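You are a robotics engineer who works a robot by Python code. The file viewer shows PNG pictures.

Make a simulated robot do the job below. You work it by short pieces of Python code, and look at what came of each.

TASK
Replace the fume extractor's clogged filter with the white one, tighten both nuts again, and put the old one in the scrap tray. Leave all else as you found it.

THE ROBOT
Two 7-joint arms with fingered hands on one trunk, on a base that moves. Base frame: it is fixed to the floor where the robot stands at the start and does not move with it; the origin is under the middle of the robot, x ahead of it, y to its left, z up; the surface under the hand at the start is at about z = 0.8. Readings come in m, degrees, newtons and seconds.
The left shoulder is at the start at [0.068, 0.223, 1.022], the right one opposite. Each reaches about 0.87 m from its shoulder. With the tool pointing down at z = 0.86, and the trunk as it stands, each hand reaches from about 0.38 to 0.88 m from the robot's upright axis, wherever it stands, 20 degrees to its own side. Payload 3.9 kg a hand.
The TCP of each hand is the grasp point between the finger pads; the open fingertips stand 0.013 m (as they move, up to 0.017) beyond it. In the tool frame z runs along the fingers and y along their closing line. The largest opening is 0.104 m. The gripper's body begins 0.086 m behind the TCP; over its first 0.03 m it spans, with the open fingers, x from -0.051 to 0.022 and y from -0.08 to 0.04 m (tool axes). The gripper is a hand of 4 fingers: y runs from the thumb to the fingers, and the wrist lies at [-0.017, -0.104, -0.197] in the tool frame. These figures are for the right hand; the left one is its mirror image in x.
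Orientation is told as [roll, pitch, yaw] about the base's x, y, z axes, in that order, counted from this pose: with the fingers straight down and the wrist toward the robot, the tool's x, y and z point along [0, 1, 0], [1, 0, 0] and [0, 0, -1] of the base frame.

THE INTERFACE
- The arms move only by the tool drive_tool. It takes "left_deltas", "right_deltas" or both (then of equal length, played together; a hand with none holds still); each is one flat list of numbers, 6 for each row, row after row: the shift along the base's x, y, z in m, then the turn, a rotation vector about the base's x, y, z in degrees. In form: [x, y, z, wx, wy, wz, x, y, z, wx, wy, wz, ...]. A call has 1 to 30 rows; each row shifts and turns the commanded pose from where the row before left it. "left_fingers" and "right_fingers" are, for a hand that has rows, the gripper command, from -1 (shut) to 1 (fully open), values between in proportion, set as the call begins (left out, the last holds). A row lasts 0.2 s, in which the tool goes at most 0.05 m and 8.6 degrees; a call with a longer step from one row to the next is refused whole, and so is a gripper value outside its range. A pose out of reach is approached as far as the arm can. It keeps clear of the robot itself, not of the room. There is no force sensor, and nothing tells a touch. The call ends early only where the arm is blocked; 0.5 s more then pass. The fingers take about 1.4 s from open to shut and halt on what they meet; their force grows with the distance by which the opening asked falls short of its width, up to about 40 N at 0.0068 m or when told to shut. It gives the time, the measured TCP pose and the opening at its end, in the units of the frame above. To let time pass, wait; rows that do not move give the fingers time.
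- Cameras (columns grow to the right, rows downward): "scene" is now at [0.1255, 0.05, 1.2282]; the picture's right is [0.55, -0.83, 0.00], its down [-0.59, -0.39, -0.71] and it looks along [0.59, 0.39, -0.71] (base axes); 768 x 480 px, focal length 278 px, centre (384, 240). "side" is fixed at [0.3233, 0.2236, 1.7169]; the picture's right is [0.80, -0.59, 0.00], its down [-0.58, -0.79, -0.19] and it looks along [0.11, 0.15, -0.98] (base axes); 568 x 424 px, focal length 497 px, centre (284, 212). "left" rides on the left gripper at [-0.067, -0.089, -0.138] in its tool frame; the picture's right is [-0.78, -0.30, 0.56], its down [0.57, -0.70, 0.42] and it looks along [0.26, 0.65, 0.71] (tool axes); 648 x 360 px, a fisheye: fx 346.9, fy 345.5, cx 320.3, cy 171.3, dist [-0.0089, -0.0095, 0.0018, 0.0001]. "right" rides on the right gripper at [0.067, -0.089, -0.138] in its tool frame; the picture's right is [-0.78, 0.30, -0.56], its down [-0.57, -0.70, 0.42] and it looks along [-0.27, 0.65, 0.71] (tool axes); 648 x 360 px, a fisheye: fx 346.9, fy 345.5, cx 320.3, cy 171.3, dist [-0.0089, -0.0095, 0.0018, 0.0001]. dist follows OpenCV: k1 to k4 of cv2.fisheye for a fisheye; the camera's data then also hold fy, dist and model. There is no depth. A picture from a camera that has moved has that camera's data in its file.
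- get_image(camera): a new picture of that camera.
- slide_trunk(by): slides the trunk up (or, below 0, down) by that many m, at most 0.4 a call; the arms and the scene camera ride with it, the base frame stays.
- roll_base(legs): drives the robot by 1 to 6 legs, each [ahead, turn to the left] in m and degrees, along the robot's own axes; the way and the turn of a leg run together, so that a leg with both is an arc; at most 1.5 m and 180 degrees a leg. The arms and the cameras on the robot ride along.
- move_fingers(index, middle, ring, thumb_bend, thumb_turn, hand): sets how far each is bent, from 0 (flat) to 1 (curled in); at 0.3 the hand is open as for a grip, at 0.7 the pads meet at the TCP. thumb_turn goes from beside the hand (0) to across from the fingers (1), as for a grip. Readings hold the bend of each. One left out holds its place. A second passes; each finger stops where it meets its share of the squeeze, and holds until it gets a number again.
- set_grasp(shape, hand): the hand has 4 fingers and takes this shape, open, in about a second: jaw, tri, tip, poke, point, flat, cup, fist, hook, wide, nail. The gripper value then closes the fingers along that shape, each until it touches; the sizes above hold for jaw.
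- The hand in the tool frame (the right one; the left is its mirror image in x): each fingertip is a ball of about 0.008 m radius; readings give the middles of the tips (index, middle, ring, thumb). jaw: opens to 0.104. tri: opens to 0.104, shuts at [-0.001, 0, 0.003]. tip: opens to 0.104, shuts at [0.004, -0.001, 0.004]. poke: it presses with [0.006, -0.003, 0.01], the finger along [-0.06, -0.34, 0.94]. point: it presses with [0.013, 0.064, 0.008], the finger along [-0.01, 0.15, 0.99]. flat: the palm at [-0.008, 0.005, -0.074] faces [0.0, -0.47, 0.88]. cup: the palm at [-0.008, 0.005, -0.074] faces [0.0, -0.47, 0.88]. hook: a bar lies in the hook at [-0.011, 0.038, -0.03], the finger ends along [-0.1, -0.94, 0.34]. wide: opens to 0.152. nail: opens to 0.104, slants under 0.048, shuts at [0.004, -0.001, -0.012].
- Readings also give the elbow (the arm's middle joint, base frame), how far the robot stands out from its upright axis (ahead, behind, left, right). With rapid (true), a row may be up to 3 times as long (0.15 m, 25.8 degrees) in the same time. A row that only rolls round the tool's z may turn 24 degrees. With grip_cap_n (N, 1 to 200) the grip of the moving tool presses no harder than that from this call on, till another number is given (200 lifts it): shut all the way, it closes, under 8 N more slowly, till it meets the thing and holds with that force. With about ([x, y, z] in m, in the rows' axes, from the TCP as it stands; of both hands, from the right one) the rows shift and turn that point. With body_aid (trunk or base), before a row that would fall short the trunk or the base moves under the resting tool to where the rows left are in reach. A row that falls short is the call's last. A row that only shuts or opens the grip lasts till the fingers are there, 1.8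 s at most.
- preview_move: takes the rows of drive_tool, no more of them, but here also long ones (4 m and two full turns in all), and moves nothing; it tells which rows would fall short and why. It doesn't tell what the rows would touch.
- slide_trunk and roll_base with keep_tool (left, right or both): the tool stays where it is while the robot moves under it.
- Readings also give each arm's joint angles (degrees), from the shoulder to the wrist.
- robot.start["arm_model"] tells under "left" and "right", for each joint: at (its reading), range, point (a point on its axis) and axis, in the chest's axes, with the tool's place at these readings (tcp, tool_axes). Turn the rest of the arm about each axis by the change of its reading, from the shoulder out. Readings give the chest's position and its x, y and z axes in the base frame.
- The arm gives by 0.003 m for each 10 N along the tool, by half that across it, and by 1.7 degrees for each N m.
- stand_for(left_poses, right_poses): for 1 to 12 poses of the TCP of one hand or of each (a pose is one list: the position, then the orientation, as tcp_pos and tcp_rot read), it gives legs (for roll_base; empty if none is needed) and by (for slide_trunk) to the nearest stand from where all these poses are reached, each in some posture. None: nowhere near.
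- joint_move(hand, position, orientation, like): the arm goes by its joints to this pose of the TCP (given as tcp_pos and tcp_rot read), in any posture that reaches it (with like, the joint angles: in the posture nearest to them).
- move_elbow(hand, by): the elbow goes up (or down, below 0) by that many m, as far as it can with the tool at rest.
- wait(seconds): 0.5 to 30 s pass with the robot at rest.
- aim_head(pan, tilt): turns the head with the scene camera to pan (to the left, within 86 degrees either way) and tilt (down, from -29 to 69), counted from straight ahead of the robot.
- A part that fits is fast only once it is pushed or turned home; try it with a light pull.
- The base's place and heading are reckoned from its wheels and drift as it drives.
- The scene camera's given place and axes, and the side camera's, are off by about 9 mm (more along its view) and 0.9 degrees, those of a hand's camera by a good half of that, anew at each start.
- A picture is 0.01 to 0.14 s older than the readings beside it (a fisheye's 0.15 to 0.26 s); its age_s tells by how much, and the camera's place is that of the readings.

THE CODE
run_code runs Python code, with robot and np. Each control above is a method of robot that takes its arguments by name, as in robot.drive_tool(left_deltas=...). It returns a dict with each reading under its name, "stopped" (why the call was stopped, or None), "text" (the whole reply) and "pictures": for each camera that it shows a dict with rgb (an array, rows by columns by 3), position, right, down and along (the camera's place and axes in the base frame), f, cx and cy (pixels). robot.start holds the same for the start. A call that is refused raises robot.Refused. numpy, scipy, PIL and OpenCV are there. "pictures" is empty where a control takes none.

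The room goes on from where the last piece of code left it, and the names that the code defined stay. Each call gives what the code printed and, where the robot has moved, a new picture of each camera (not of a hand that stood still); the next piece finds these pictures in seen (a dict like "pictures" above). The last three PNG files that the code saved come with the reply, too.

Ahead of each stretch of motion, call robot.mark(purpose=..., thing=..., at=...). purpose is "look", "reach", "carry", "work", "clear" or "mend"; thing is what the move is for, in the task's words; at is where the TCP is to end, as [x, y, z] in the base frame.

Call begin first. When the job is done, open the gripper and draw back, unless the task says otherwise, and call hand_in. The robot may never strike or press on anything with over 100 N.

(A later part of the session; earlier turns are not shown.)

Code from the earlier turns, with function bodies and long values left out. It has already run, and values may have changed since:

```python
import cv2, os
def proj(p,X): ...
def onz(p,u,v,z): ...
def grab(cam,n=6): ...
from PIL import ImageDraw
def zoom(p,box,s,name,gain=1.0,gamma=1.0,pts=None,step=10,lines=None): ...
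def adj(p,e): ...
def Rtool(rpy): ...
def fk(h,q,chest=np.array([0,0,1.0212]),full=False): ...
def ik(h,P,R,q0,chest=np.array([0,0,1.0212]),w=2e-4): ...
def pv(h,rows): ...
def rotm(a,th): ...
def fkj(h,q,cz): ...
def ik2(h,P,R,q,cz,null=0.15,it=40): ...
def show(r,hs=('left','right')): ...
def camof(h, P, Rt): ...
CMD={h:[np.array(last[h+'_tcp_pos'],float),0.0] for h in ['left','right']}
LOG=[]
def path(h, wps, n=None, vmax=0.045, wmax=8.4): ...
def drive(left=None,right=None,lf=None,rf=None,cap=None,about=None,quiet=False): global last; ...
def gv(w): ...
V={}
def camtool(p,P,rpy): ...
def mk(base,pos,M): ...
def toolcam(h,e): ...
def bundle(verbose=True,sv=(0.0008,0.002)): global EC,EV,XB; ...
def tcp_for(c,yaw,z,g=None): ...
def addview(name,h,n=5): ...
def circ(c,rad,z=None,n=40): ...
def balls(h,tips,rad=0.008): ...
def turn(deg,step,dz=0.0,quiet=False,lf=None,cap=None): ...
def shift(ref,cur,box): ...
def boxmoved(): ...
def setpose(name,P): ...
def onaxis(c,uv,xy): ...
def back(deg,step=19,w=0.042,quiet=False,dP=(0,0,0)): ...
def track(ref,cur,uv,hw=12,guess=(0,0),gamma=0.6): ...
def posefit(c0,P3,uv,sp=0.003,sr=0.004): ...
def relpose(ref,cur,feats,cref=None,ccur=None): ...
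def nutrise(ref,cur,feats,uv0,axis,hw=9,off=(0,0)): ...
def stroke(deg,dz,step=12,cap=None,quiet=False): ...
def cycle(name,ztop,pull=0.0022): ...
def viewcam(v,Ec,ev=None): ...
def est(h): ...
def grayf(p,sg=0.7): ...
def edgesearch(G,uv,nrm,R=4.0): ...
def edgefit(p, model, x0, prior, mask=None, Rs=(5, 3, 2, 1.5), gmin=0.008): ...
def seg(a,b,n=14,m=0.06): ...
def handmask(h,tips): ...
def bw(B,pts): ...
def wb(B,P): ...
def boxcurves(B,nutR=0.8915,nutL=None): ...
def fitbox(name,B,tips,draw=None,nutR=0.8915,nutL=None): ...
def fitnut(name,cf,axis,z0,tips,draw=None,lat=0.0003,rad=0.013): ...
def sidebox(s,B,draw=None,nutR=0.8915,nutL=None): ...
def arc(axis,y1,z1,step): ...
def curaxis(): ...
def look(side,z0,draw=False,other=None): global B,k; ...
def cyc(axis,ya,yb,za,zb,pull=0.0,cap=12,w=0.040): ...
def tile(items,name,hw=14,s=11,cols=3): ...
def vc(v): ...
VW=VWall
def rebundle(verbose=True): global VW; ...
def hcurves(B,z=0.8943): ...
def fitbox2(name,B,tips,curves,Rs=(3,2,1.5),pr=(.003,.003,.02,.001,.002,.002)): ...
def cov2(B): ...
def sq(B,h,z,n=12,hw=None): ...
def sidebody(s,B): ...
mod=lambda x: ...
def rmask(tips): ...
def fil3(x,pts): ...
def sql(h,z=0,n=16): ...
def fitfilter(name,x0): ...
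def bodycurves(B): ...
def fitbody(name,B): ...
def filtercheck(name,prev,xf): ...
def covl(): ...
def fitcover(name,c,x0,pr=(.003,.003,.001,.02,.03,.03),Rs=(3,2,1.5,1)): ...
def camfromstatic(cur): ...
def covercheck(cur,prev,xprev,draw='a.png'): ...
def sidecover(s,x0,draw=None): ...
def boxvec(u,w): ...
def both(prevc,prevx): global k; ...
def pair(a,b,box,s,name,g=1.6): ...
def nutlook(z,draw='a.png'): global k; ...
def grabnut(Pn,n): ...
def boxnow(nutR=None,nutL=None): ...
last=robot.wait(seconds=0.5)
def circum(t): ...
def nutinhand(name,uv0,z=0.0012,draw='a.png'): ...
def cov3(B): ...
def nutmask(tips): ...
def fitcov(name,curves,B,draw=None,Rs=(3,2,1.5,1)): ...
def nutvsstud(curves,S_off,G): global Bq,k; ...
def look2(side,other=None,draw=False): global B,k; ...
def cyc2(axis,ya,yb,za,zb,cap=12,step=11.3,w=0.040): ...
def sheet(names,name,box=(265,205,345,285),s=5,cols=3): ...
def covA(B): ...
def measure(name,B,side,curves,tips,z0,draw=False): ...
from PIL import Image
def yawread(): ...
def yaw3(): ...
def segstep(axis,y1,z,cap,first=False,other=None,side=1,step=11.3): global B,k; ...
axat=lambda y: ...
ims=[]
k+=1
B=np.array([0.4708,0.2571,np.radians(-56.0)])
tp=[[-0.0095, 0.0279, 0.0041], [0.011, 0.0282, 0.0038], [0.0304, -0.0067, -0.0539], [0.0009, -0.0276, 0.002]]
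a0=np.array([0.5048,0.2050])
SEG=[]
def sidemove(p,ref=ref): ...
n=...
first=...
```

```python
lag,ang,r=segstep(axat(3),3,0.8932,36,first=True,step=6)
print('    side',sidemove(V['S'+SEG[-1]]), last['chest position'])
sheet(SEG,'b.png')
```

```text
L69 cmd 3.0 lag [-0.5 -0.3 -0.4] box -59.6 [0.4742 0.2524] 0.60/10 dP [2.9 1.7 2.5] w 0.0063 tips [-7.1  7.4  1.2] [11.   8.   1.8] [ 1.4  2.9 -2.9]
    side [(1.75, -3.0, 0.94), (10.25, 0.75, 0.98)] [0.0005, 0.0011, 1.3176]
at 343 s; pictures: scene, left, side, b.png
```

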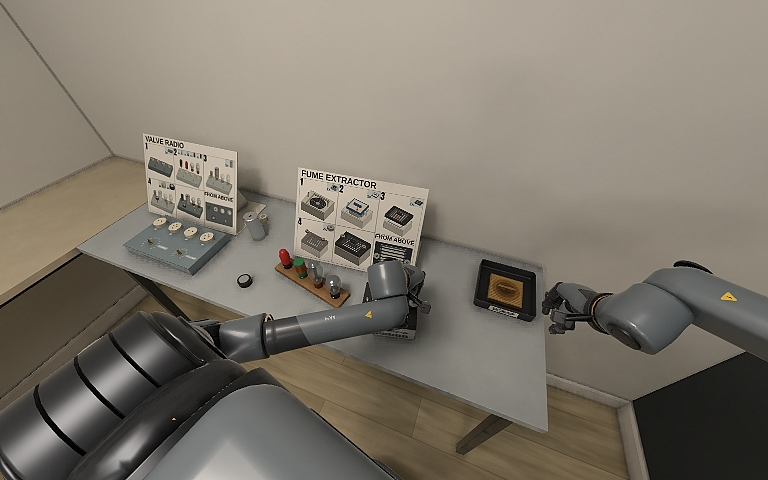

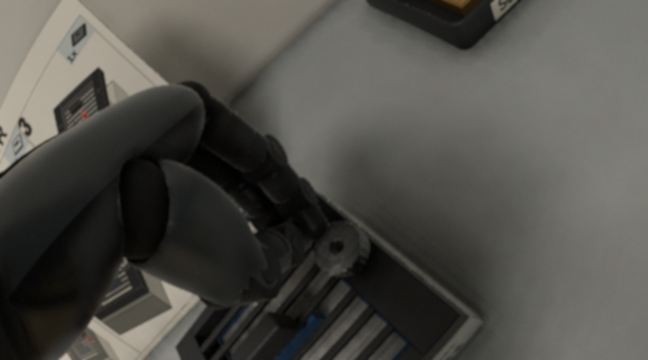

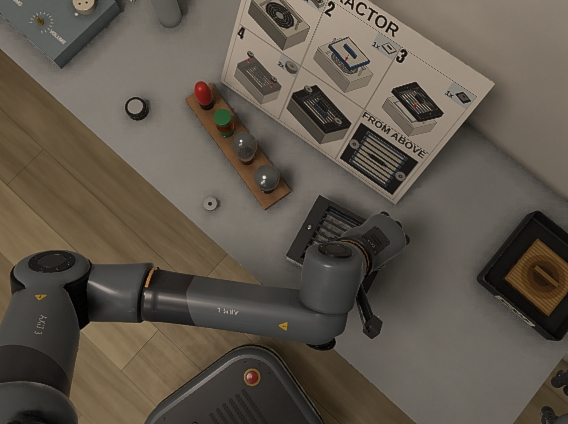

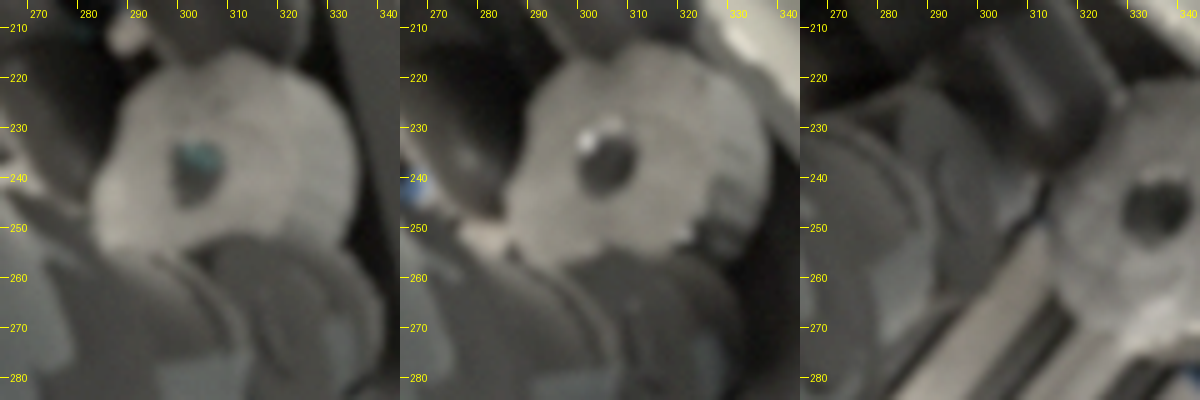

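```python
print(list(V.keys()))
for i,L in enumerate(LOG[:75]):
    t=np.array(L['left_fingertips'])*1000
    print(i,L['time_s'],L['left_tcp_pos'],L['left_tcp_rot'],L['left_gripper_width'],t[0],t[1],t[3])
```

```text
-149.8] 0.0169 [-8.3 18.1  3.1] [11.3 16.3  3.1] [  0.3 -16.8   2.7]
5 15.3 [0.4377, 0.3118, 0.8925] [-0.2, -0.1, -104.7] 0.0164 [-8.6 16.8  3.9] [11.1 15.5  3.6] [  0.6 -16.6   2.8]
6 18.9 [0.437, 0.3065, 0.8936] [0.2, -0.1, 75.1] 0.0165 [-8.  18.3  3.7] [11.1 15.5  3.6] [  0.8 -15.6   3.3]
7 23.1 [0.4382, 0.3106, 0.8943] [0.0, 0.1, -150.0] 0.0413 [-9.3 28.9  3.6] [11.  29.8  4.5] [  0.5 -28.5   2.4]
8 23.5 [0.4386, 0.3103, 0.8943] [-0.1, 0.1, -150.0] 0.0413 [-9.3 28.9  3.6] [11.  29.8  4.5] [  0.5 -28.5   2.4]
9 25.2 [0.4385, 0.3106, 0.8941] [-0.1, 0.1, -150.0] 0.0188 [-8.2 17.2  4.2] [11.1 15.8  3.1] [  1.2 -18.4   2.8]
10 29.7 [0.4379, 0.309, 0.8952] [-0.3, -0.1, 75.0] 0.018 [-8.2 17.2  4.2] [10.4 15.7  4.2] [  0.2 -16.9   2.4]
11 33.9 [0.4389, 0.3093, 0.8944] [0.1, -0.1, -150.1] 0.0415 [-9.2 27.4  3.7] [10.7 28.7  4. ] [ -0.7 -30.3   2.8]
12 39.4 [0.4361, 0.3101, 0.8962] [-0.2, 0.0, 75.1] 0.0174 [-8.2 16.6  4. ] [11.3 13.9  4.8] [ -2.1 -18.1   2.9]
13 43.8 [0.438, 0.3106, 0.8936] [0.2, -0.3, -149.9] 0.0409 [-9.2 29.   4. ] [10.8 28.5  3.6] [ -0.1 -28.9   3.6]
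14 49.5 [0.4357, 0.3089, 0.8953] [-0.2, 0.0, 75.1] 0.018 [-7.6 16.7  3.2] [10.7 14.7  4.4] [  0.1 -16.4   1.7]
15 53.8 [0.438, 0.3095, 0.8945] [0.3, -0.3, -150.1] 0.0429 [-8.9 28.9  3.4] [11.1 29.6  3.5] [  0.2 -30.5   2.8]
16 59.5 [0.4347, 0.3088, 0.8959] [-0.1, -0.1, 75.1] 0.0174 [-7.7 18.3  4.3] [10.7 13.3  4.3] [ -1.9 -16.4   2.3]
17 60.2 [0.4364, 0.3092, 0.8975] [-0.1, -0.1, 75.0] 0.0173 [-8.3 19.   4.2] [11.1 14.8  4.3] [ -1.9 -16.4   2.3]
18 64.5 [0.4384, 0.311, 0.8936] [0.0, 0.0, -150.0] 0.0413 [-9.  29.1  4.2] [11.  28.8  3.7] [ -0.3 -29.5   3.1]
19 70.2 [0.4345, 0.3104, 0.8959] [0.1, -0.3, 75.1] 0.0143 [-7.7 15.1  5.3] [11.3 12.8  3.8] [ -0.2 -19.5   2.3]
20 74.6 [0.4379, 0.3098, 0.8954] [0.1, -0.1, -150.0] 0.0415 [-9.4 27.8  4.6] [10.8 29.2  4.1] [  0.1 -29.8   2.5]
21 80.3 [0.4339, 0.3084, 0.897] [0.2, 0.1, 75.2] 0.0173 [-9.  19.4  3.2] [11.3 13.   4.3] [  0.1 -15.6   1.8]
22 84.6 [0.4389, 0.3092, 0.8964] [0.1, -0.1, -150.3] 0.0424 [-9.6 29.2  4. ] [10.8 28.2  3.8] [  1.4 -30.9   2.6]
23 89.9 [0.436, 0.3099, 0.8988] [-0.3, -0.1, 75.1] 0.0162 [-7.8 15.   4.4] [11.9 13.   3.7] [ -1.3 -17.2   2.4]
24 94.4 [0.4375, 0.31, 0.8966] [0.1, 0.1, -150.3] 0.0431 [-9.7 28.6  2.8] [10.7 28.8  4.2] [  0.1 -29.9   3. ]
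25 100.1 [0.4316, 0.3079, 0.8974] [0.2, -0.3, 75.0] 0.0155 [-7.4 17.4  4.5] [10.6 11.5  4. ] [  0.8 -17.2   2.6]
26 101.6 [0.437, 0.3068, 0.8975] [0.1, -0.1, 74.8] 0.0415 [-9.  29.8  4.3] [11.6 29.3  3.7] [  0.7 -29.    2.5]
27 102.0 [0.4339, 0.308, 0.8944] [0.1, -0.1, 74.8] 0.0415 [-9.  29.8  4.3] [11.6 29.3  3.7] [  0.7 -29.    2.5]
28 104.3 [0.4349, 0.3088, 0.8982] [0.1, -0.1, 74.9] 0.0186 [-7.7 17.7  3.6] [10.6 16.2  3.5] [  0.1 -17.4   2.1]
29 105.1 [0.4358, 0.3086, 0.9042] [0.1, -0.1, 74.8] 0.0177 [-7.7 17.7  3.6] [11.  15.1  4.2] [  0.1 -17.4   2.1]
30 111.9 [0.3311, 0.4554, 0.8287] [-0.1, -0.3, -120.3] 0.0178 [-8.  16.6  4.1] [11.  15.1  4.2] [  0.1 -17.4   2.1]
31 112.6 [0.3297, 0.4569, 0.8191] [0.0, -0.2, -120.0] 0.0176 [-8.  16.6  4.1] [11.  15.1  4.2] [  0.1 -17.4   2.1]
32 114.1 [0.3295, 0.457, 0.8194] [0.0, -0.1, -120.2] 0.0437 [-9.3 29.8  3.4] [11.4 30.2  4. ] [  0.3 -31.5   2.7]
33 117.4 [0.5035, 0.2035, 0.9038] [-0.2, -0.1, -165.0] 0.0441 [-9.3 29.8  3.4] [11.4 30.2  4. ] [  0.3 -31.5   2.7]
34 118.2 [0.5039, 0.2023, 0.8934] [-0.3, -0.1, -165.0] 0.0386 [-9.2 27.   3.8] [10.9 28.5  4. ] [ -0.1 -28.5   2. ]
35 119.9 [0.5039, 0.202, 0.8933] [-0.2, -0.1, -165.0] 0.0177 [-8.2 18.2  3.7] [10.7 13.5  3.7] [  0.4 -16.6   2.5]
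36 124.4 [0.4992, 0.2023, 0.8956] [0.1, -0.1, 59.9] 0.0167 [-7.2 17.2  4.1] [11.5 13.2  4.4] [  0.3 -16.7   1.8]
37 128.6 [0.5016, 0.2019, 0.8951] [0.2, -0.2, -165.0] 0.0405 [-8.7 27.7  3.7] [11.1 28.7  3.7] [  0.1 -29.9   3.1]
38 134.5 [0.5016, 0.202, 0.8946] [-0.5, -0.1, 59.8] 0.0163 [-7.8 15.   4.5] [10.5 13.7  2.9] [ -0.1 -17.9   2.2]
39 138.7 [0.502, 0.2017, 0.8936] [0.0, -0.1, -165.1] 0.0411 [-9.  28.1  3.8] [11.  27.2  4.1] [ -0.3 -28.6   2.5]
40 144.1 [0.4988, 0.2025, 0.8954] [0.0, -0.2, 59.9] 0.0185 [-7.1 18.1  3.6] [11.2 13.1  3. ] [ -0.5 -16.1   2.1]
41 148.3 [0.5034, 0.2009, 0.893] [0.3, -0.1, -165.3] 0.0395 [-8.8 28.1  4.4] [11.  27.6  4.4] [  0.6 -29.    3.3]
42 153.6 [0.4978, 0.202, 0.8939] [0.0, 0.2, 59.7] 0.0157 [-7.8 17.9  3.5] [11.2 12.7  2.4] [  0.3 -17.    3.5]
43 157.7 [0.5036, 0.2008, 0.893] [0.1, -0.2, -165.3] 0.0393 [-9.3 29.   4.2] [11.3 27.6  3.8] [ -0.3 -28.5   3. ]
44 163.4 [0.5008, 0.2003, 0.8962] [-0.5, 0.0, 59.7] 0.0165 [-7.8 17.1  4.4] [10.9 15.3  3.9] [ -1.  -17.5   3. ]
45 167.5 [0.5021, 0.2025, 0.8939] [0.0, -0.1, -165.0] 0.0403 [-8.5 27.6  4.6] [11.  28.4  3.9] [  0.3 -27.2   3.1]
46 173.2 [0.5, 0.2016, 0.895] [-0.5, -0.1, 59.8] 0.0164 [-8.3 18.1  4.1] [11.1 14.1  4.1] [  1.  -16.6   3.2]
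47 177.4 [0.5023, 0.2027, 0.8947] [0.2, -0.1, -165.5] 0.0386 [-8.9 27.6  3.6] [10.6 27.8  4.1] [ -0.6 -28.9   3.2]
48 182.7 [0.5012, 0.2008, 0.8979] [0.1, -0.1, 59.9] 0.0171 [-8.  15.7  4.5] [11.  16.1  2.8] [  1.  -17.5   2.3]
49 183.6 [0.5016, 0.2014, 0.9042] [0.0, -0.1, 59.7] 0.0171 [-8.  15.7  4.5] [11.  16.1  2.8] [  1.  -17.5   2.3]
50 189.7 [0.343, 0.3852, 0.8209] [-0.1, -0.2, -120.2] 0.0153 [-8.  15.7  4.5] [10.5 15.8  4.4] [ -1.1 -17.1   3.2]
51 190.6 [0.3424, 0.3838, 0.815] [-0.1, -0.1, -120.2] 0.0153 [-8.  15.7  4.5] [10.5 15.8  4.4] [ -1.1 -17.1   3.2]
52 192.0 [0.3427, 0.3835, 0.8149] [-0.1, -0.1, -120.2] 0.0439 [-8.6 30.1  3.5] [10.9 30.6  3.5] [  0.7 -31.2   2.8]
53 194.5 [0.4672, 0.2564, 0.9118] [0.0, 0.1, -148.7] 0.0442 [-8.6 30.1  3.5] [10.9 30.6  3.5] [  0.7 -31.2   2.8]
54 195.5 [0.4674, 0.2563, 0.8931] [0.0, 0.2, -148.7] 0.029 [-9.5 22.7  4. ] [10.9 21.   2.7] [  0.1 -21.9   2. ]
55 197.0 [0.4671, 0.2564, 0.8929] [0.0, 0.1, -148.7] 0.0058 [-8.2 11.   4.3] [11.  10.4  4.4] [  0.3 -12.1   3.6]
56 198.9 [0.4701, 0.256, 0.9381] [0.1, 0.2, -148.7] 0.0055 [-8.2 11.   4.3] [11.  10.4  4.4] [  0.3 -12.1   3.6]
57 201.4 [0.3722, 0.4719, 1.0211] [0.2, 0.2, -148.8] 0.0054 [-8.2 11.   4.3] [10.2 10.8  3.2] [ -1.  -11.3   3. ]
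58 207.3 [0.373, 0.4724, 1.0205] [0.0, 0.2, -148.7] 0.0057 [-8.2 11.   4.3] [10.2 10.8  3.2] [  0.  -12.5   2.3]
59 208.6 [0.3728, 0.472, 1.0208] [0.0, 0.2, -148.7] 0.0057 [-8.2 11.   4.3] [10.2 10.8  3.2] [  0.  -12.5   2.3]
60 209.3 [0.373, 0.4722, 1.0206] [0.0, 0.2, -148.7] 0.0057 [-8.2 11.   4.3] [10.2 10.8  3.2] [  0.  -12.5   2.3]
61 211.7 [0.3728, 0.4722, 1.0206] [0.0, 0.2, -148.7] 0.0057 [-8.2 11.   4.3] [10.2 10.8  3.2] [  0.  -12.5   2.3]
62 215.1 [0.3715, 0.4693, 1.0198] [0.0, 0.2, -148.7] 0.0057 [-8.2 11.   4.3] [10.2 10.8  3.2] [  0.  -12.5   2.3]
63 216.3 [0.3714, 0.4694, 1.0198] [0.0, 0.2, -148.7] 0.0053 [-7.6 10.1  4.1] [10.2 10.8  3.2] [  0.3 -12.    3.5]
64 218.0 [0.3713, 0.4694, 1.0198] [0.0, 0.2, -148.7] 0.0054 [-7.6 10.1  4.1] [10.2 10.8  3.2] [  0.3 -12.    3.5]
65 220.5 [0.3716, 0.4694, 1.0196] [0.0, 0.1, -148.7] 0.0054 [-7.6 10.1  4.1] [10.2 10.8  3.2] [  0.3 -12.    3.5]
66 221.6 [0.3713, 0.4694, 1.0198] [0.0, 0.2, -148.7] 0.0054 [-7.6 10.1  4.1] [10.2 10.8  3.2] [  0.3 -12.    3.5]
67 223.4 [0.3712, 0.4693, 1.0198] [0.0, 0.2, -148.7] 0.0054 [-7.6 10.1  4.1] [10.2 10.8  3.2] [  0.3 -12.    3.5]
68 227.6 [0.3713, 0.4694, 1.0198] [0.0, 0.2, -148.7] 0.0054 [-7.6 10.1  4.1] [10.2 10.8  3.2] [  0.3 -12.    3.5]
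69 228.5 [0.3712, 0.4695, 1.0197] [0.0, 0.2, -148.7] 0.0054 [-7.6 10.1  4.1] [10.2 10.8  3.2] [  0.3 -12.    3.5]
70 230.4 [0.371, 0.469, 1.02] [0.0, 0.2, -148.7] 0.0054 [-7.6 10.1  4.1] [10.2 10.8  3.2] [  0.3 -12.    3.5]
71 230.9 [0.3725, 0.4703, 1.0209] [0.0, 0.2, -148.7] 0.0054 [-7.6 10.1  4.1] [10.2 10.8  3.2] [  0.3 -12.    3.5]
72 232.6 [0.3735, 0.471, 1.0196] [0.0, 0.2, -148.7] 0.0046 [-7.6 10.1  4.1] [10.2 10.8  3.2] [  0.3 -12.    3.5]
73 235.8 [0.3739, 0.471, 1.0193] [0.0, 0.2, -148.7] 0.0046 [-7.6 10.1  4.1] [10.2 10.8  3.2] [  0.3 -12.    3.5]
74 240.8 [0.4674, 0.255, 0.9345] [0.0, 0.1, -148.7] 0.0047 [-7.6 10.1  4.1] [10.2 10.8  3.2] [  0.3 -13.2   3.5]
at 343 s; pictures: none, as the robot has not moved
```

```python
n='L69'; c=viewcam(n,EC); Pn=onz(c,336,246,0.8909); print('nut',Pn,'in tool',Rtool(last['left_tcp_rot']).T@(Pn-VW[n][2][0]))
ang=np.radians(-64.3); Bg=np.r_[Pn[:2]-0.063*np.array([np.cos(ang),np.sin(ang)]),ang]
Bq,cf,med,n_=fitbox(n,Bg,last['left_fingertips'],draw='a.png',nutR=0.8909); print(Bg,Bq,np.degrees(Bq[2]),med,n_,bw(Bq,(0.063,0,0)))
zoom(V[n],(250,180,400,310),7,'b.png',2.2,0.7)
```

```text
nut [0.4982 0.1915 0.8909] in tool [-0.0138 -0.0093  0.0048]
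[ 0.4709  0.2483 -1.1222] [ 0.4691  0.2462 -1.1175] -64.02732577819364 0.4402011908328075 32 [[0.4967 0.1895 0.    ]]
at 343 s; pictures: a.png, b.png
```

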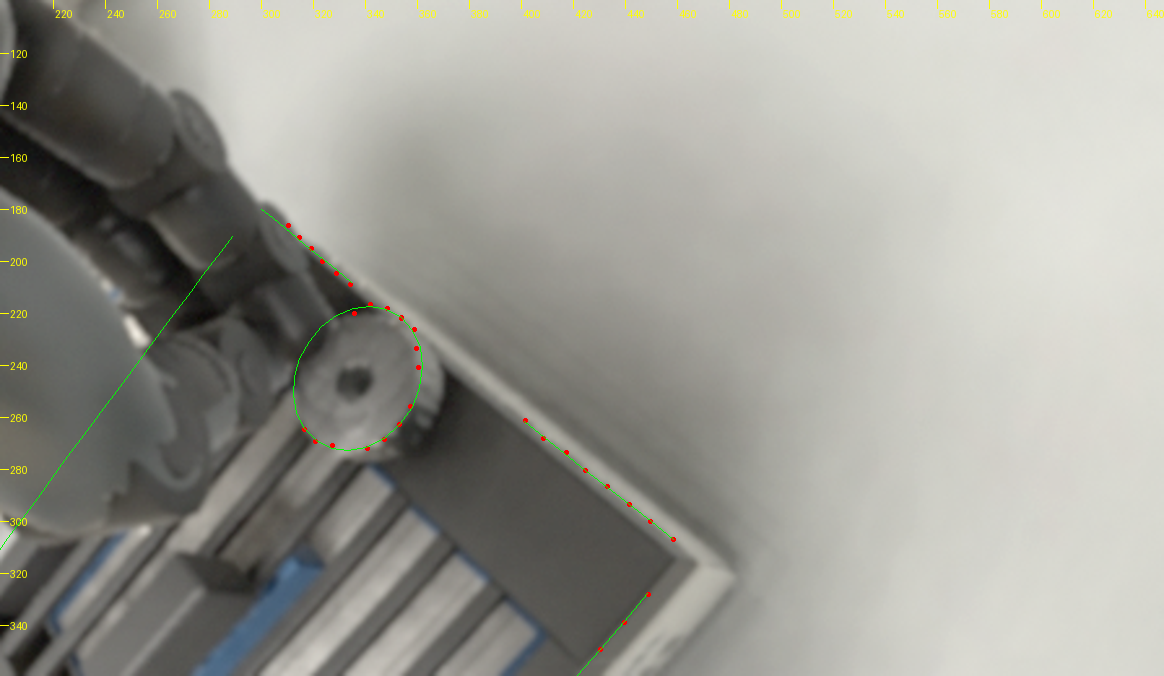

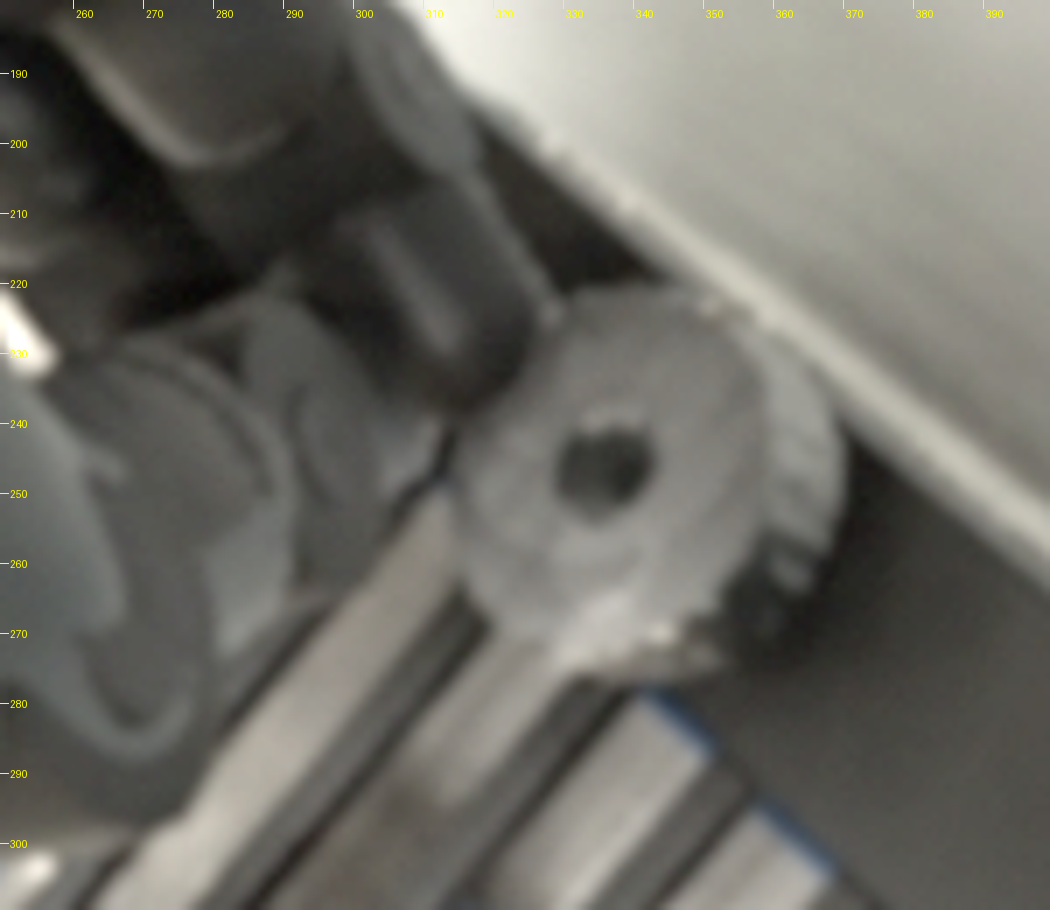

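```python
from scipy.ndimage import map_coordinates, gaussian_filter
def nutcentre(n,uv0,z=0.8909):
    c=viewcam(n,EC); I=V[n]['rgb'].astype(float).mean(2)
    return c,onz(c,*uv0,z)
UV={'L57':(303,239),'L58':(303,240),'L59':(302,240),'L60':(301.5,241.5),'L61':(301,241.5),'L62':(301,242),'L63':(302,241),'L64':(302.5,240.5),'L65':(305,238),'L66':(302,240.7),'L67':(304,238.5),'L68':(305.5,236.5),'L69':(335.5,245.5),'L55':(306.1,241.4),'L56':(298.5,241)}
tiles=[]
for n in ['L55','L56','L57','L58','L59','L60','L61','L62','L63','L64','L65','L66','L67','L68','L69']:
    c,P=nutcentre(n,UV[n]); I=V[n]['rgb'].astype(float).mean(2)
    g=np.linspace(-0.016,0.016,300); X,Y=np.meshgrid(g,g)
    pts=np.c_[(P[0]-Y).ravel(),(P[1]-X).ravel(),np.full(X.size,P[2])]; uv=proj(c,pts)
    T=map_coordinates(I,[uv[:,1],uv[:,0]],order=3).reshape(300,300)
    R_=np.hypot(X,Y); m=((R_>0.0045)&(R_<0.0115)).astype(float)
    lo=gaussian_filter(T*m,22)/np.maximum(gaussian_filter(m,22),1e-3)
    H=np.clip(128+(T/np.maximum(lo,1)-1)*1500,0,255); H[R_>0.0135]=0
    im=Image.fromarray(H.astype(np.uint8)).convert('RGB'); ImageDraw.Draw(im).text((4,4),n+' %.0f'%VW[n][2][1][2],fill=(255,255,0)); tiles.append(np.array(im))
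Image.fromarray(np.vstack([np.hstack(tiles[i:i+5]) for i in (0,5,10)])).save('a.png')
for i,L in enumerate(LOG):
    if L['time_s']>262:
        t=np.array(L['left_fingertips'])*1000
        print(i,L['time_s'],L['left_tcp_pos'],L['left_tcp_rot'],L['chest position'],t[0],t[1],t[3])
```

```text
85 263.1 [0.5042, 0.2016, 0.899] [-0.2, -0.3, 59.9] [-0.0002, 0.0002, 1.3176] [-8.7 12.4  3.8] [10.8 14.1  3.4] [ -0.8 -18.6   3.1]
86 263.9 [0.5034, 0.2016, 0.8956] [-0.2, -0.3, 59.9] [-0.0007, 0.0003, 1.3177] [-8.7 12.4  3.8] [10.8 14.1  3.4] [ -0.8 -18.6   3.1]
87 269.1 [0.4985, 0.2045, 0.8954] [0.1, 0.0, -165.4] [0.0, -0.0005, 1.3166] [-7.5 13.9  3.4] [10.8 14.1  3.4] [ -0.8 -18.6   3.1]
88 273.3 [0.5019, 0.2008, 0.8951] [-0.2, -0.1, 59.8] [0.001, -0.0015, 1.3175] [-8.6 28.2  4.5] [11.3 27.8  3.4] [  0.7 -29.    2.4]
89 278.9 [0.5009, 0.2034, 0.8959] [0.1, -0.3, -165.4] [-0.0003, -0.0002, 1.3175] [-8.  16.1  4.2] [11.2 15.1  3.7] [  0.1 -18.4   3.4]
90 283.1 [0.5012, 0.2004, 0.8957] [-0.2, 0.2, 59.9] [0.0001, -0.0007, 1.3168] [-8.8 28.   4. ] [10.7 27.8  3.2] [  0.  -29.5   3.6]
91 288.9 [0.5011, 0.203, 0.8951] [0.0, -0.3, -165.3] [0.0001, 0.0004, 1.3178] [-7.7 15.6  4.9] [10.9 14.5  3.8] [ -0.6 -18.8   1.7]
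92 293.1 [0.5045, 0.2032, 0.8962] [0.1, 0.2, 59.6] [0.0001, -0.0002, 1.3178] [-8.7 27.9  3.5] [10.7 28.1  4.5] [  1.4 -29.3   2.4]
93 299.1 [0.5049, 0.2048, 0.8948] [0.2, -0.1, -165.5] [-0.0007, -0.0005, 1.3163] [-8.4 13.8  4.7] [10.4 13.2  3.8] [  0.4 -20.1   2. ]
94 303.4 [0.5076, 0.2036, 0.8961] [-0.1, -0.1, 59.8] [-0.0009, -0.0006, 1.3186] [-8.9 28.1  4.4] [10.8 27.7  2.9] [ -0.5 -28.8   2.2]
95 309.2 [0.5051, 0.2084, 0.8962] [0.1, -0.5, -165.2] [-0.001, -0.0006, 1.319] [-7.9 12.5  3.4] [10.8 17.8  3.8] [  0.5 -17.6   2. ]
96 313.4 [0.5061, 0.202, 0.8948] [-0.2, -0.1, 59.7] [0.0005, 0.0003, 1.317] [-9.3 26.7  4.2] [11.2 27.   4. ] [ -0.2 -29.2   2.8]
97 319.2 [0.5075, 0.2067, 0.8963] [0.5, -0.2, -165.4] [0.001, 0.0004, 1.3165] [-8.5 17.6  3.8] [11.3 16.6  2.4] [  1.4 -16.7   2. ]
98 321.1 [0.5065, 0.2044, 0.896] [0.1, -0.2, -165.5] [0.0009, -0.0, 1.3165] [-9.5 27.9  4.1] [11.  28.2  3.8] [  0.9 -27.6   2. ]
99 324.0 [0.5065, 0.2031, 0.8929] [0.1, 0.1, 59.4] [-0.0006, -0.0001, 1.3172] [-9.5 27.9  4.1] [11.  28.2  3.8] [  0.  -28.    3.2]
100 324.9 [0.5055, 0.2038, 0.8931] [0.1, 0.0, 59.4] [0.0015, 0.0008, 1.3167] [-7.9 17.5  4.2] [11.7 18.1  3.6] [ -0.5 -20.    3.1]
101 325.8 [0.505, 0.2041, 0.8926] [-0.1, -0.1, 41.7] [0.0018, 0.0013, 1.3163] [-8.6 16.6  4.3] [11.4 14.8  4.1] [  0.6 -16.8   3.7]
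102 326.7 [0.5046, 0.2059, 0.8939] [0.2, -0.2, 19.7] [0.0005, -0.0, 1.3178] [-8.6 16.6  4.3] [10.6 16.2  4. ] [  0.8 -16.7   3.1]
103 327.8 [0.5047, 0.2062, 0.8938] [0.2, -0.1, -5.5] [0.0006, -0.0, 1.3178] [-8.6 16.6  4.3] [10.6 16.2  4. ] [  0.8 -16.7   3.1]
104 328.8 [0.5055, 0.2054, 0.8925] [0.1, 0.2, -30.5] [0.0007, -0.0, 1.3178] [-8.6 16.6  4.3] [10.8 15.2  3.6] [  0.8 -16.7   3.1]
105 329.7 [0.5057, 0.2057, 0.8923] [-0.2, -0.2, -55.4] [0.0009, 0.0002, 1.3178] [-8.2 16.3  3.7] [10.3 15.   3. ] [  0.8 -16.7   3.1]
106 330.8 [0.506, 0.2059, 0.8925] [-0.1, 0.1, -80.5] [0.001, -0.0003, 1.3178] [-8.2 16.3  3.7] [10.3 15.   3. ] [  0.  -16.5   3.6]
107 331.9 [0.5066, 0.2056, 0.8936] [-0.2, -0.2, -108.4] [0.0011, -0.0006, 1.3155] [-8.  16.9  3.8] [10.3 15.   3. ] [ -1.3 -16.4   2.5]
108 332.9 [0.5071, 0.2051, 0.8921] [0.1, -0.3, -136.2] [0.0023, -0.0013, 1.3166] [-8.  16.9  3.8] [10.9 14.2  3.2] [ -2.2 -16.7   2.8]
109 333.9 [0.5074, 0.2028, 0.892] [0.3, -0.2, -165.3] [0.0005, -0.0023, 1.3158] [-8.2 18.4  3.9] [11.1 13.2  3.2] [  0.9 -16.7   3.6]
110 335.6 [0.5074, 0.2061, 0.8935] [0.2, -0.1, -165.2] [-0.0001, -0.0008, 1.3159] [-9.7 27.4  4.2] [10.5 27.7  4.1] [ -0.3 -28.7   3.2]
111 338.6 [0.5052, 0.2043, 0.8921] [0.0, 0.1, 59.5] [-0.0006, 0.0008, 1.3163] [-9.7 27.4  4.2] [10.5 27.7  4.1] [ -0.3 -28.7   3.2]
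112 340.9 [0.5049, 0.2044, 0.8927] [-0.1, -0.1, 39.8] [-0.0003, 0.0009, 1.3166] [-7.9 18.4  4. ] [10.4 14.4  2.6] [ -3.2 -16.5   3.1]
113 342.0 [0.5033, 0.2068, 0.8935] [0.0, -0.1, 15.0] [-0.0013, 0.0008, 1.3165] [-8.1 19.2  3.7] [11.1 12.8  3.6] [  1.7 -15.1   2.2]
114 343.1 [0.5071, 0.2052, 0.896] [-0.1, -0.3, 2.5] [0.0005, 0.0011, 1.3176] [-7.1  7.4  1.2] [11.   8.   1.8] [ 1.4  2.9 -2.9]
at 343 s; pictures: a.png
```

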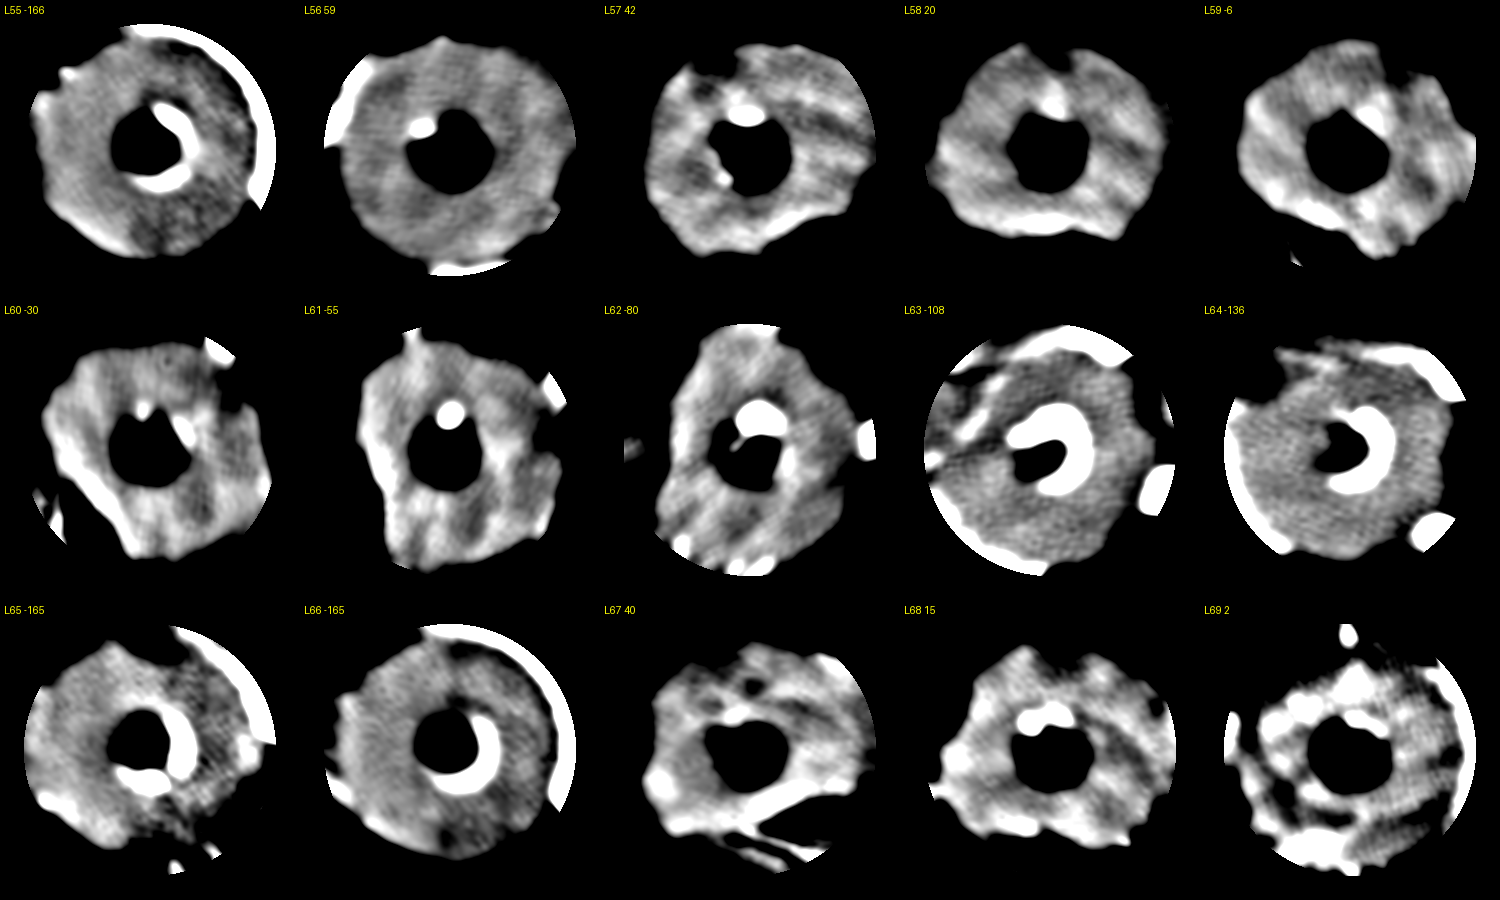

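```python
def unwrap(n,uv0,z=0.8909,refine=True):
    c=viewcam(n,EC); P=onz(c,*uv0,z); I=V[n]['rgb'].astype(float).mean(2)
    d=c['position'][:2]-P[:2]; a0_=np.degrees(np.arctan2(d[1],d[0]))
    A=a0_+np.linspace(-80,80,641); Z=np.linspace(-0.001,0.011,49)
    AA,ZZ=np.meshgrid(np.radians(A),Z)
    pts=np.c_[(P[0]+0.0127*np.cos(AA)).ravel(),(P[1]+0.0127*np.sin(AA)).ravel(),(z-ZZ).ravel()]; uv=proj(c,pts)
    T=map_coordinates(I,[uv[:,1],uv[:,0]],order=3).reshape(AA.shape); return A,T
tiles=[]
for n in ['L55','L57','L58','L59','L60','L61','L62','L63','L64','L65','L66','L67','L68','L69']:
    A,T=unwrap(n,UV[n]); H=T/gaussian_filter(T,(0,28))-1
    prof=H[12:36].mean(0); w=np.hanning(len(A)); 
    ps=np.arange(7,32,0.25); amp=np.array([np.sum(prof*w*np.exp(-2j*np.pi*A/p))/w.sum() for p in ps]); i=np.argmax(abs(amp)[:40])
    print(n,'yaw %.1f'%VW[n][2][1][2],'best period',ps[i],'amp %.3f'%abs(amp[i]),{p:(round(abs(a),3),round(np.angle(a)/2/np.pi*p,1)) for p,a in zip(ps,amp) if p in(9,10,11.25,12,15)})
    im=Image.fromarray(np.clip(128+H*700,0,255).astype(np.uint8)).resize((1282,70)).convert('RGB'); ImageDraw.Draw(im).text((4,4),n,fill=(255,255,0)); tiles.append(np.array(im))
Image.fromarray(np.vstack(tiles)).save('a.png')
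```

```text
L55 yaw -165.5 best period 16.75 amp 0.026 {np.float64(9.0): (np.float64(0.002), np.float64(-2.8)), np.float64(10.0): (np.float64(0.003), np.float64(2.4)), np.float64(11.25): (np.float64(0.008), np.float64(-2.6)), np.float64(12.0): (np.float64(0.01), np.float64(0.1)), np.float64(15.0): (np.float64(0.02), np.float64(-4.1))}
L57 yaw 41.7 best period 14.25 amp 0.011 {np.float64(9.0): (np.float64(0.001), np.float64(-1.2)), np.float64(10.0): (np.float64(0.0), np.float64(1.4)), np.float64(11.25): (np.float64(0.001), np.float64(-1.7)), np.float64(12.0): (np.float64(0.002), np.float64(0.7)), np.float64(15.0): (np.float64(0.01), np.float64(4.3))}
L58 yaw 19.7 best period 14.25 amp 0.019 {np.float64(9.0): (np.float64(0.002), np.float64(-4.3)), np.float64(10.0): (np.float64(0.004), np.float64(0.8)), np.float64(11.25): (np.float64(0.007), np.float64(-3.6)), np.float64(12.0): (np.float64(0.007), np.float64(-1.2)), np.float64(15.0): (np.float64(0.017), np.float64(-4.0))}
L59 yaw -5.5 best period 14.25 amp 0.026 {np.float64(9.0): (np.float64(0.007), np.float64(0.7)), np.float64(10.0): (np.float64(0.01), np.float64(4.5)), np.float64(11.25): (np.float64(0.014), np.float64(-2.4)), np.float64(12.0): (np.float64(0.015), np.float64(-1.2)), np.float64(15.0): (np.float64(0.024), np.float64(6.3))}
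L60 yaw -30.5 best period 11.75 amp 0.026 {np.float64(9.0): (np.float64(0.005), np.float64(-2.9)), np.float64(10.0): (np.float64(0.013), np.float64(-2.1)), np.float64(11.25): (np.float64(0.024), np.float64(-1.0)), np.float64(12.0): (np.float64(0.026), np.float64(-0.4)), np.float64(15.0): (np.float64(0.022), np.float64(-0.3))}
L61 yaw -55.4 best period 12.75 amp 0.016 {np.float64(9.0): (np.float64(0.002), np.float64(-2.9)), np.float64(10.0): (np.float64(0.005), np.float64(-1.5)), np.float64(11.25): (np.float64(0.011), np.float64(-3.6)), np.float64(12.0): (np.float64(0.014), np.float64(-3.6)), np.float64(15.0): (np.float64(0.016), np.float64(-0.8))}
L62 yaw -80.5 best period 16.75 amp 0.029 {np.float64(9.0): (np.float64(0.003), np.float64(-3.5)), np.float64(10.0): (np.float64(0.007), np.float64(2.6)), np.float64(11.25): (np.float64(0.008), np.float64(-2.0)), np.float64(12.0): (np.float64(0.01), np.float64(-4.2)), np.float64(15.0): (np.float64(0.018), np.float64(3.0))}
L63 yaw -108.4 best period 14.5 amp 0.024 {np.float64(9.0): (np.float64(0.003), np.float64(1.1)), np.float64(10.0): (np.float64(0.004), np.float64(4.4)), np.float64(11.25): (np.float64(0.005), np.float64(-3.7)), np.float64(12.0): (np.float64(0.006), np.float64(5.7)), np.float64(15.0): (np.float64(0.023), np.float64(-5.5))}
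L64 yaw -136.2 best period 16.75 amp 0.012 {np.float64(9.0): (np.float64(0.001), np.float64(1.4)), np.float64(10.0): (np.float64(0.001), np.float64(1.3)), np.float64(11.25): (np.float64(0.002), np.float64(-1.1)), np.float64(12.0): (np.float64(0.002), np.float64(2.8)), np.float64(15.0): (np.float64(0.006), np.float64(4.0))}
L65 yaw -165.3 best period 16.75 amp 0.020 {np.float64(9.0): (np.float64(0.002), np.float64(0.5)), np.float64(10.0): (np.float64(0.007), np.float64(4.4)), np.float64(11.25): (np.float64(0.01), np.float64(-1.1)), np.float64(12.0): (np.float64(0.011), np.float64(1.0)), np.float64(15.0): (np.float64(0.017), np.float64(-3.0))}
L66 yaw -165.2 best period 16.25 amp 0.033 {np.float64(9.0): (np.float64(0.001), np.float64(-3.5)), np.float64(10.0): (np.float64(0.002), np.float64(-4.9)), np.float64(11.25): (np.float64(0.008), np.float64(-3.0)), np.float64(12.0): (np.float64(0.011), np.float64(0.5)), np.float64(15.0): (np.float64(0.026), np.float64(-3.8))}
L67 yaw 39.8 best period 14.0 amp 0.010 {np.float64(9.0): (np.float64(0.001), np.float64(-1.6)), np.float64(10.0): (np.float64(0.001), np.float64(4.9)), np.float64(11.25): (np.float64(0.003), np.float64(-1.2)), np.float64(12.0): (np.float64(0.006), np.float64(3.0)), np.float64(15.0): (np.float64(0.007), np.float64(7.2))}
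L68 yaw 15.0 best period 15.75 amp 0.047 {np.float64(9.0): (np.float64(0.003), np.float64(-2.8)), np.float64(10.0): (np.float64(0.003), np.float64(-0.1)), np.float64(11.25): (np.float64(0.009), np.float64(4.0)), np.float64(12.0): (np.float64(0.013), np.float64(-5.0)), np.float64(15.0): (np.float64(0.043), np.float64(3.3))}
L69 yaw 2.5 best period 16.75 amp 0.058 {np.float64(9.0): (np.float64(0.003), np.float64(2.4)), np.float64(10.0): (np.float64(0.009), np.float64(-5.0)), np.float64(11.25): (np.float64(0.019), np.float64(-0.8)), np.float64(12.0): (np.float64(0.023), np.float64(1.4)), np.float64(15.0): (np.float64(0.04), np.float64(-3.1))}
at 343 s; pictures: a.png
```

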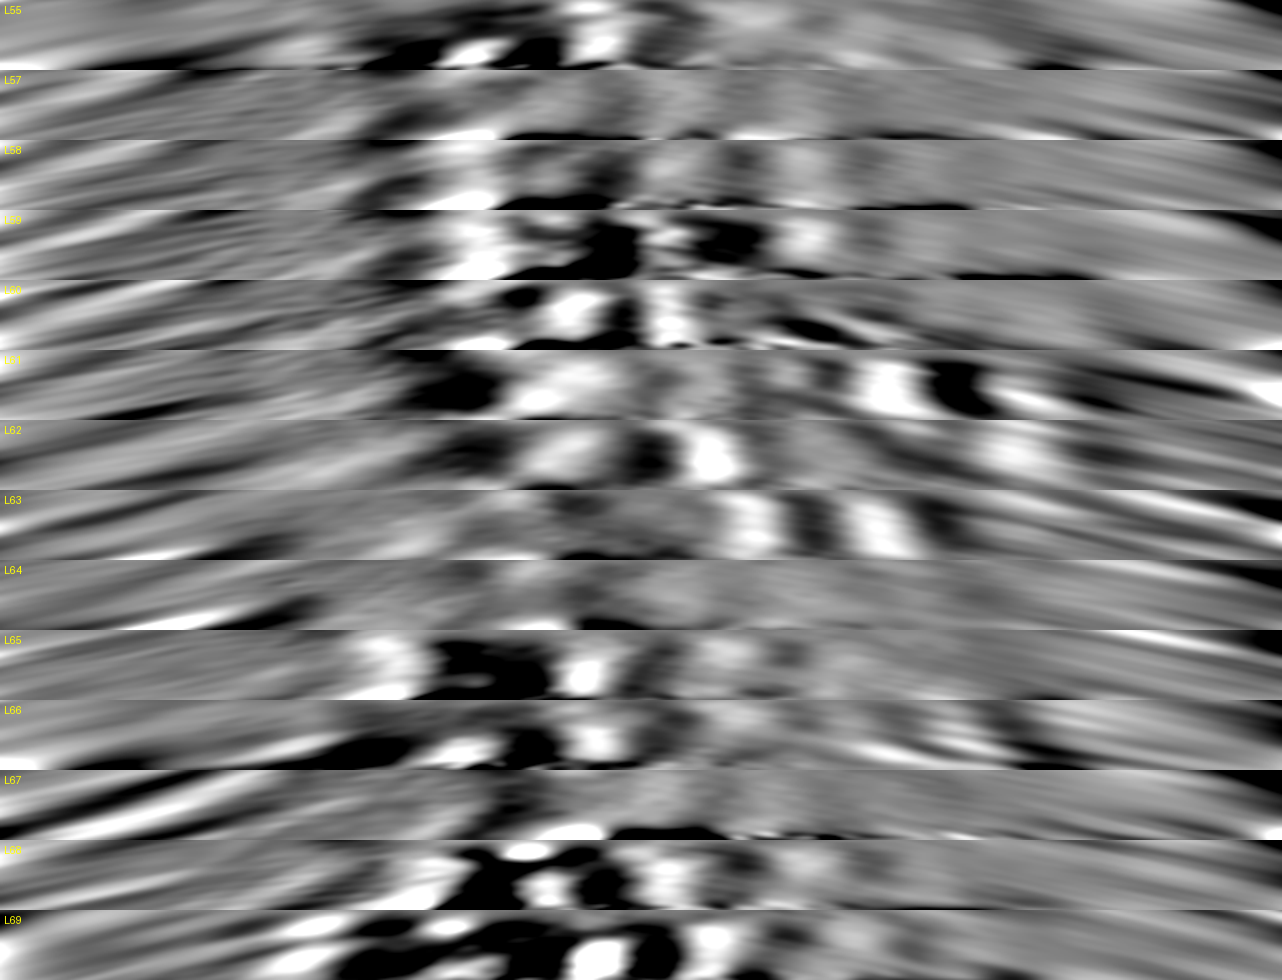

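```python
robot.mark(purpose='mend',thing='right nut',at=[0.498,0.190,0.893])
CMD['left'][0]=est('left')
drive([[0,0.002,0.012,0,0,0]],lf=-1,cap=15,quiet=True)
a0=np.array([0.4977,0.1907])
drive(np.r_[arc(a0,60,0.9065,12),np.zeros((1,6))],lf=gv(0.040))
k+=1; n=f'L{k}'; addview(n,'left',6); setpose(n,est('left'))
B=np.array([0.470,0.247,np.radians(-64.2)])
Bq,cf,med,n_=fitcov(n,cov3,B,'a.png',Rs=(6,4,2,1.5,1)); print(Bq,np.degrees(Bq[2]),med,n_,'axis',bw(Bq,(0.063,0,0))[0],'cur',curaxis())
Pn,n,uv=nutlook(0.8909,'b.png')
```

```text
Traceback (most recent call last):
  File "code105", line 5, in <module>
    drive(np.r_[arc(a0,60,0.9065,12),np.zeros((1,6))],lf=gv(0.040))
    ~~~~~^^^^^^^^^^^^^^^^^^^^^^^^^^^^^^^^^^^^^^^^^^^^^^^^^^^^^^^^^^
  File "code10", line 24, in drive
    r=robot.drive_tool(**kw); last=r
Refused: row 1 steps farther than a row can; nothing moved
at 344 s; pictures: scene, left, side
```

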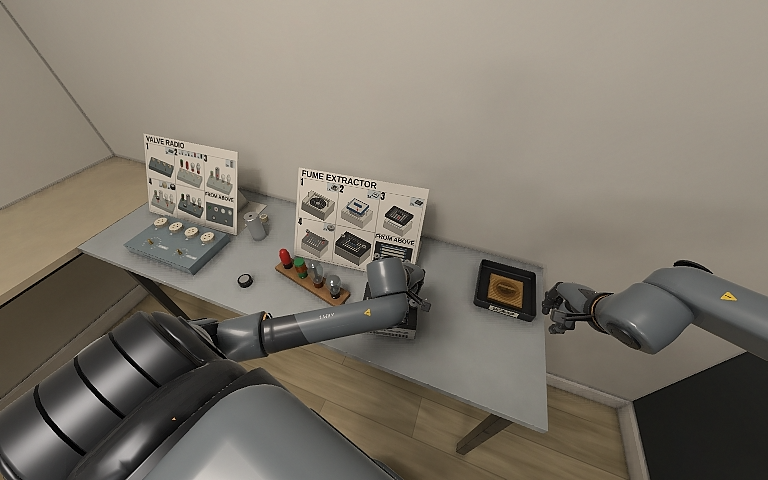

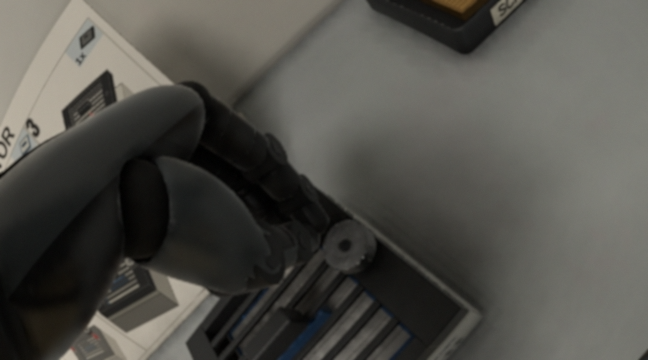

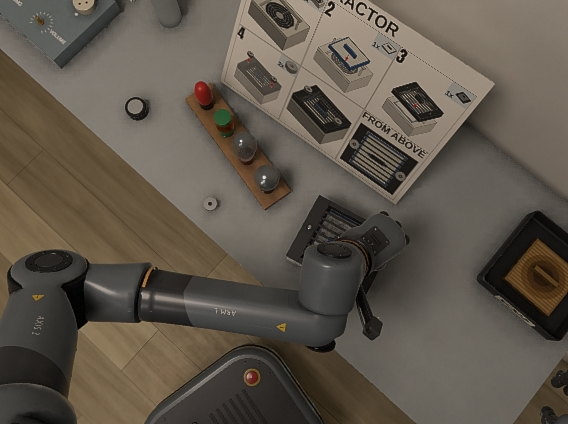

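```python
print(CMD['left'],est('left'),last['left_fingertips'])
CMD['left'][0]=est('left')
drive(np.r_[arc(a0,60,0.9055,8.3),np.zeros((1,6))],lf=gv(0.040))
k+=1; n=f'L{k}'; addview(n,'left',6); setpose(n,est('left'))
B=np.array([0.470,0.247,np.radians(-64.2)])
Bq,cf,med,n_=fitcov(n,cov3,B,'a.png',Rs=(6,4,2,1.5,1)); print(Bq,np.degrees(Bq[2]),med,n_,'axis',bw(Bq,(0.063,0,0))[0],'cur',curaxis())
Pn,n,uv=nutlook(0.8909,'b.png')
```

```text
[array([0.5069, 0.2077, 0.9077]), np.float64(3.0)] [0.5051 0.2049 0.9044] [[-0.0078, 0.0102, 0.0032], [0.0112, 0.0048, 0.0028], [0.0307, -0.0074, -0.059], [-0.0008, 0.0015, -0.0001]]
left cmd [0.4978 0.1893 0.9055] 60.0 meas [0.4973, 0.1911, 0.9053] [-0.1, 0.1, 59.7] w 0.0392 bend [0.55, 0.55, 0.95, 0.54, 1.0] 
    tips [[-0.0093, 0.0268, 0.0047], [0.0114, 0.0283, 0.0041], [0.0302, -0.0075, -0.0543], [0.0002, -0.0293, 0.0028]] q [8, 17, -36, 103, -19, -103, 94]
L70 cmd [0.4978 0.1893 0.9055] read [0.4973, 0.1911, 0.9053] cam [0.4966 0.1892 0.9052] fk [0.4974 0.1904 0.9058]
[ 0.4705  0.247  -1.1282] -64.64300323600303 0.1472670726256612 54 axis [0.4975 0.1901 0.    ] cur [0.4977 0.1907]
L71 cmd [0.4978 0.1893 0.9055] read [0.4973, 0.1911, 0.9053] cam [0.4966 0.1892 0.9052] fk [0.4974 0.1904 0.9058]
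nut px [320.3366 246.9992] at [0.4986 0.1901 0.8909] in tool [-0.0013  0.0007  0.0146] 0.25881202837243966 59
at 346 s; pictures: scene, left, side, a.png, b.png
```

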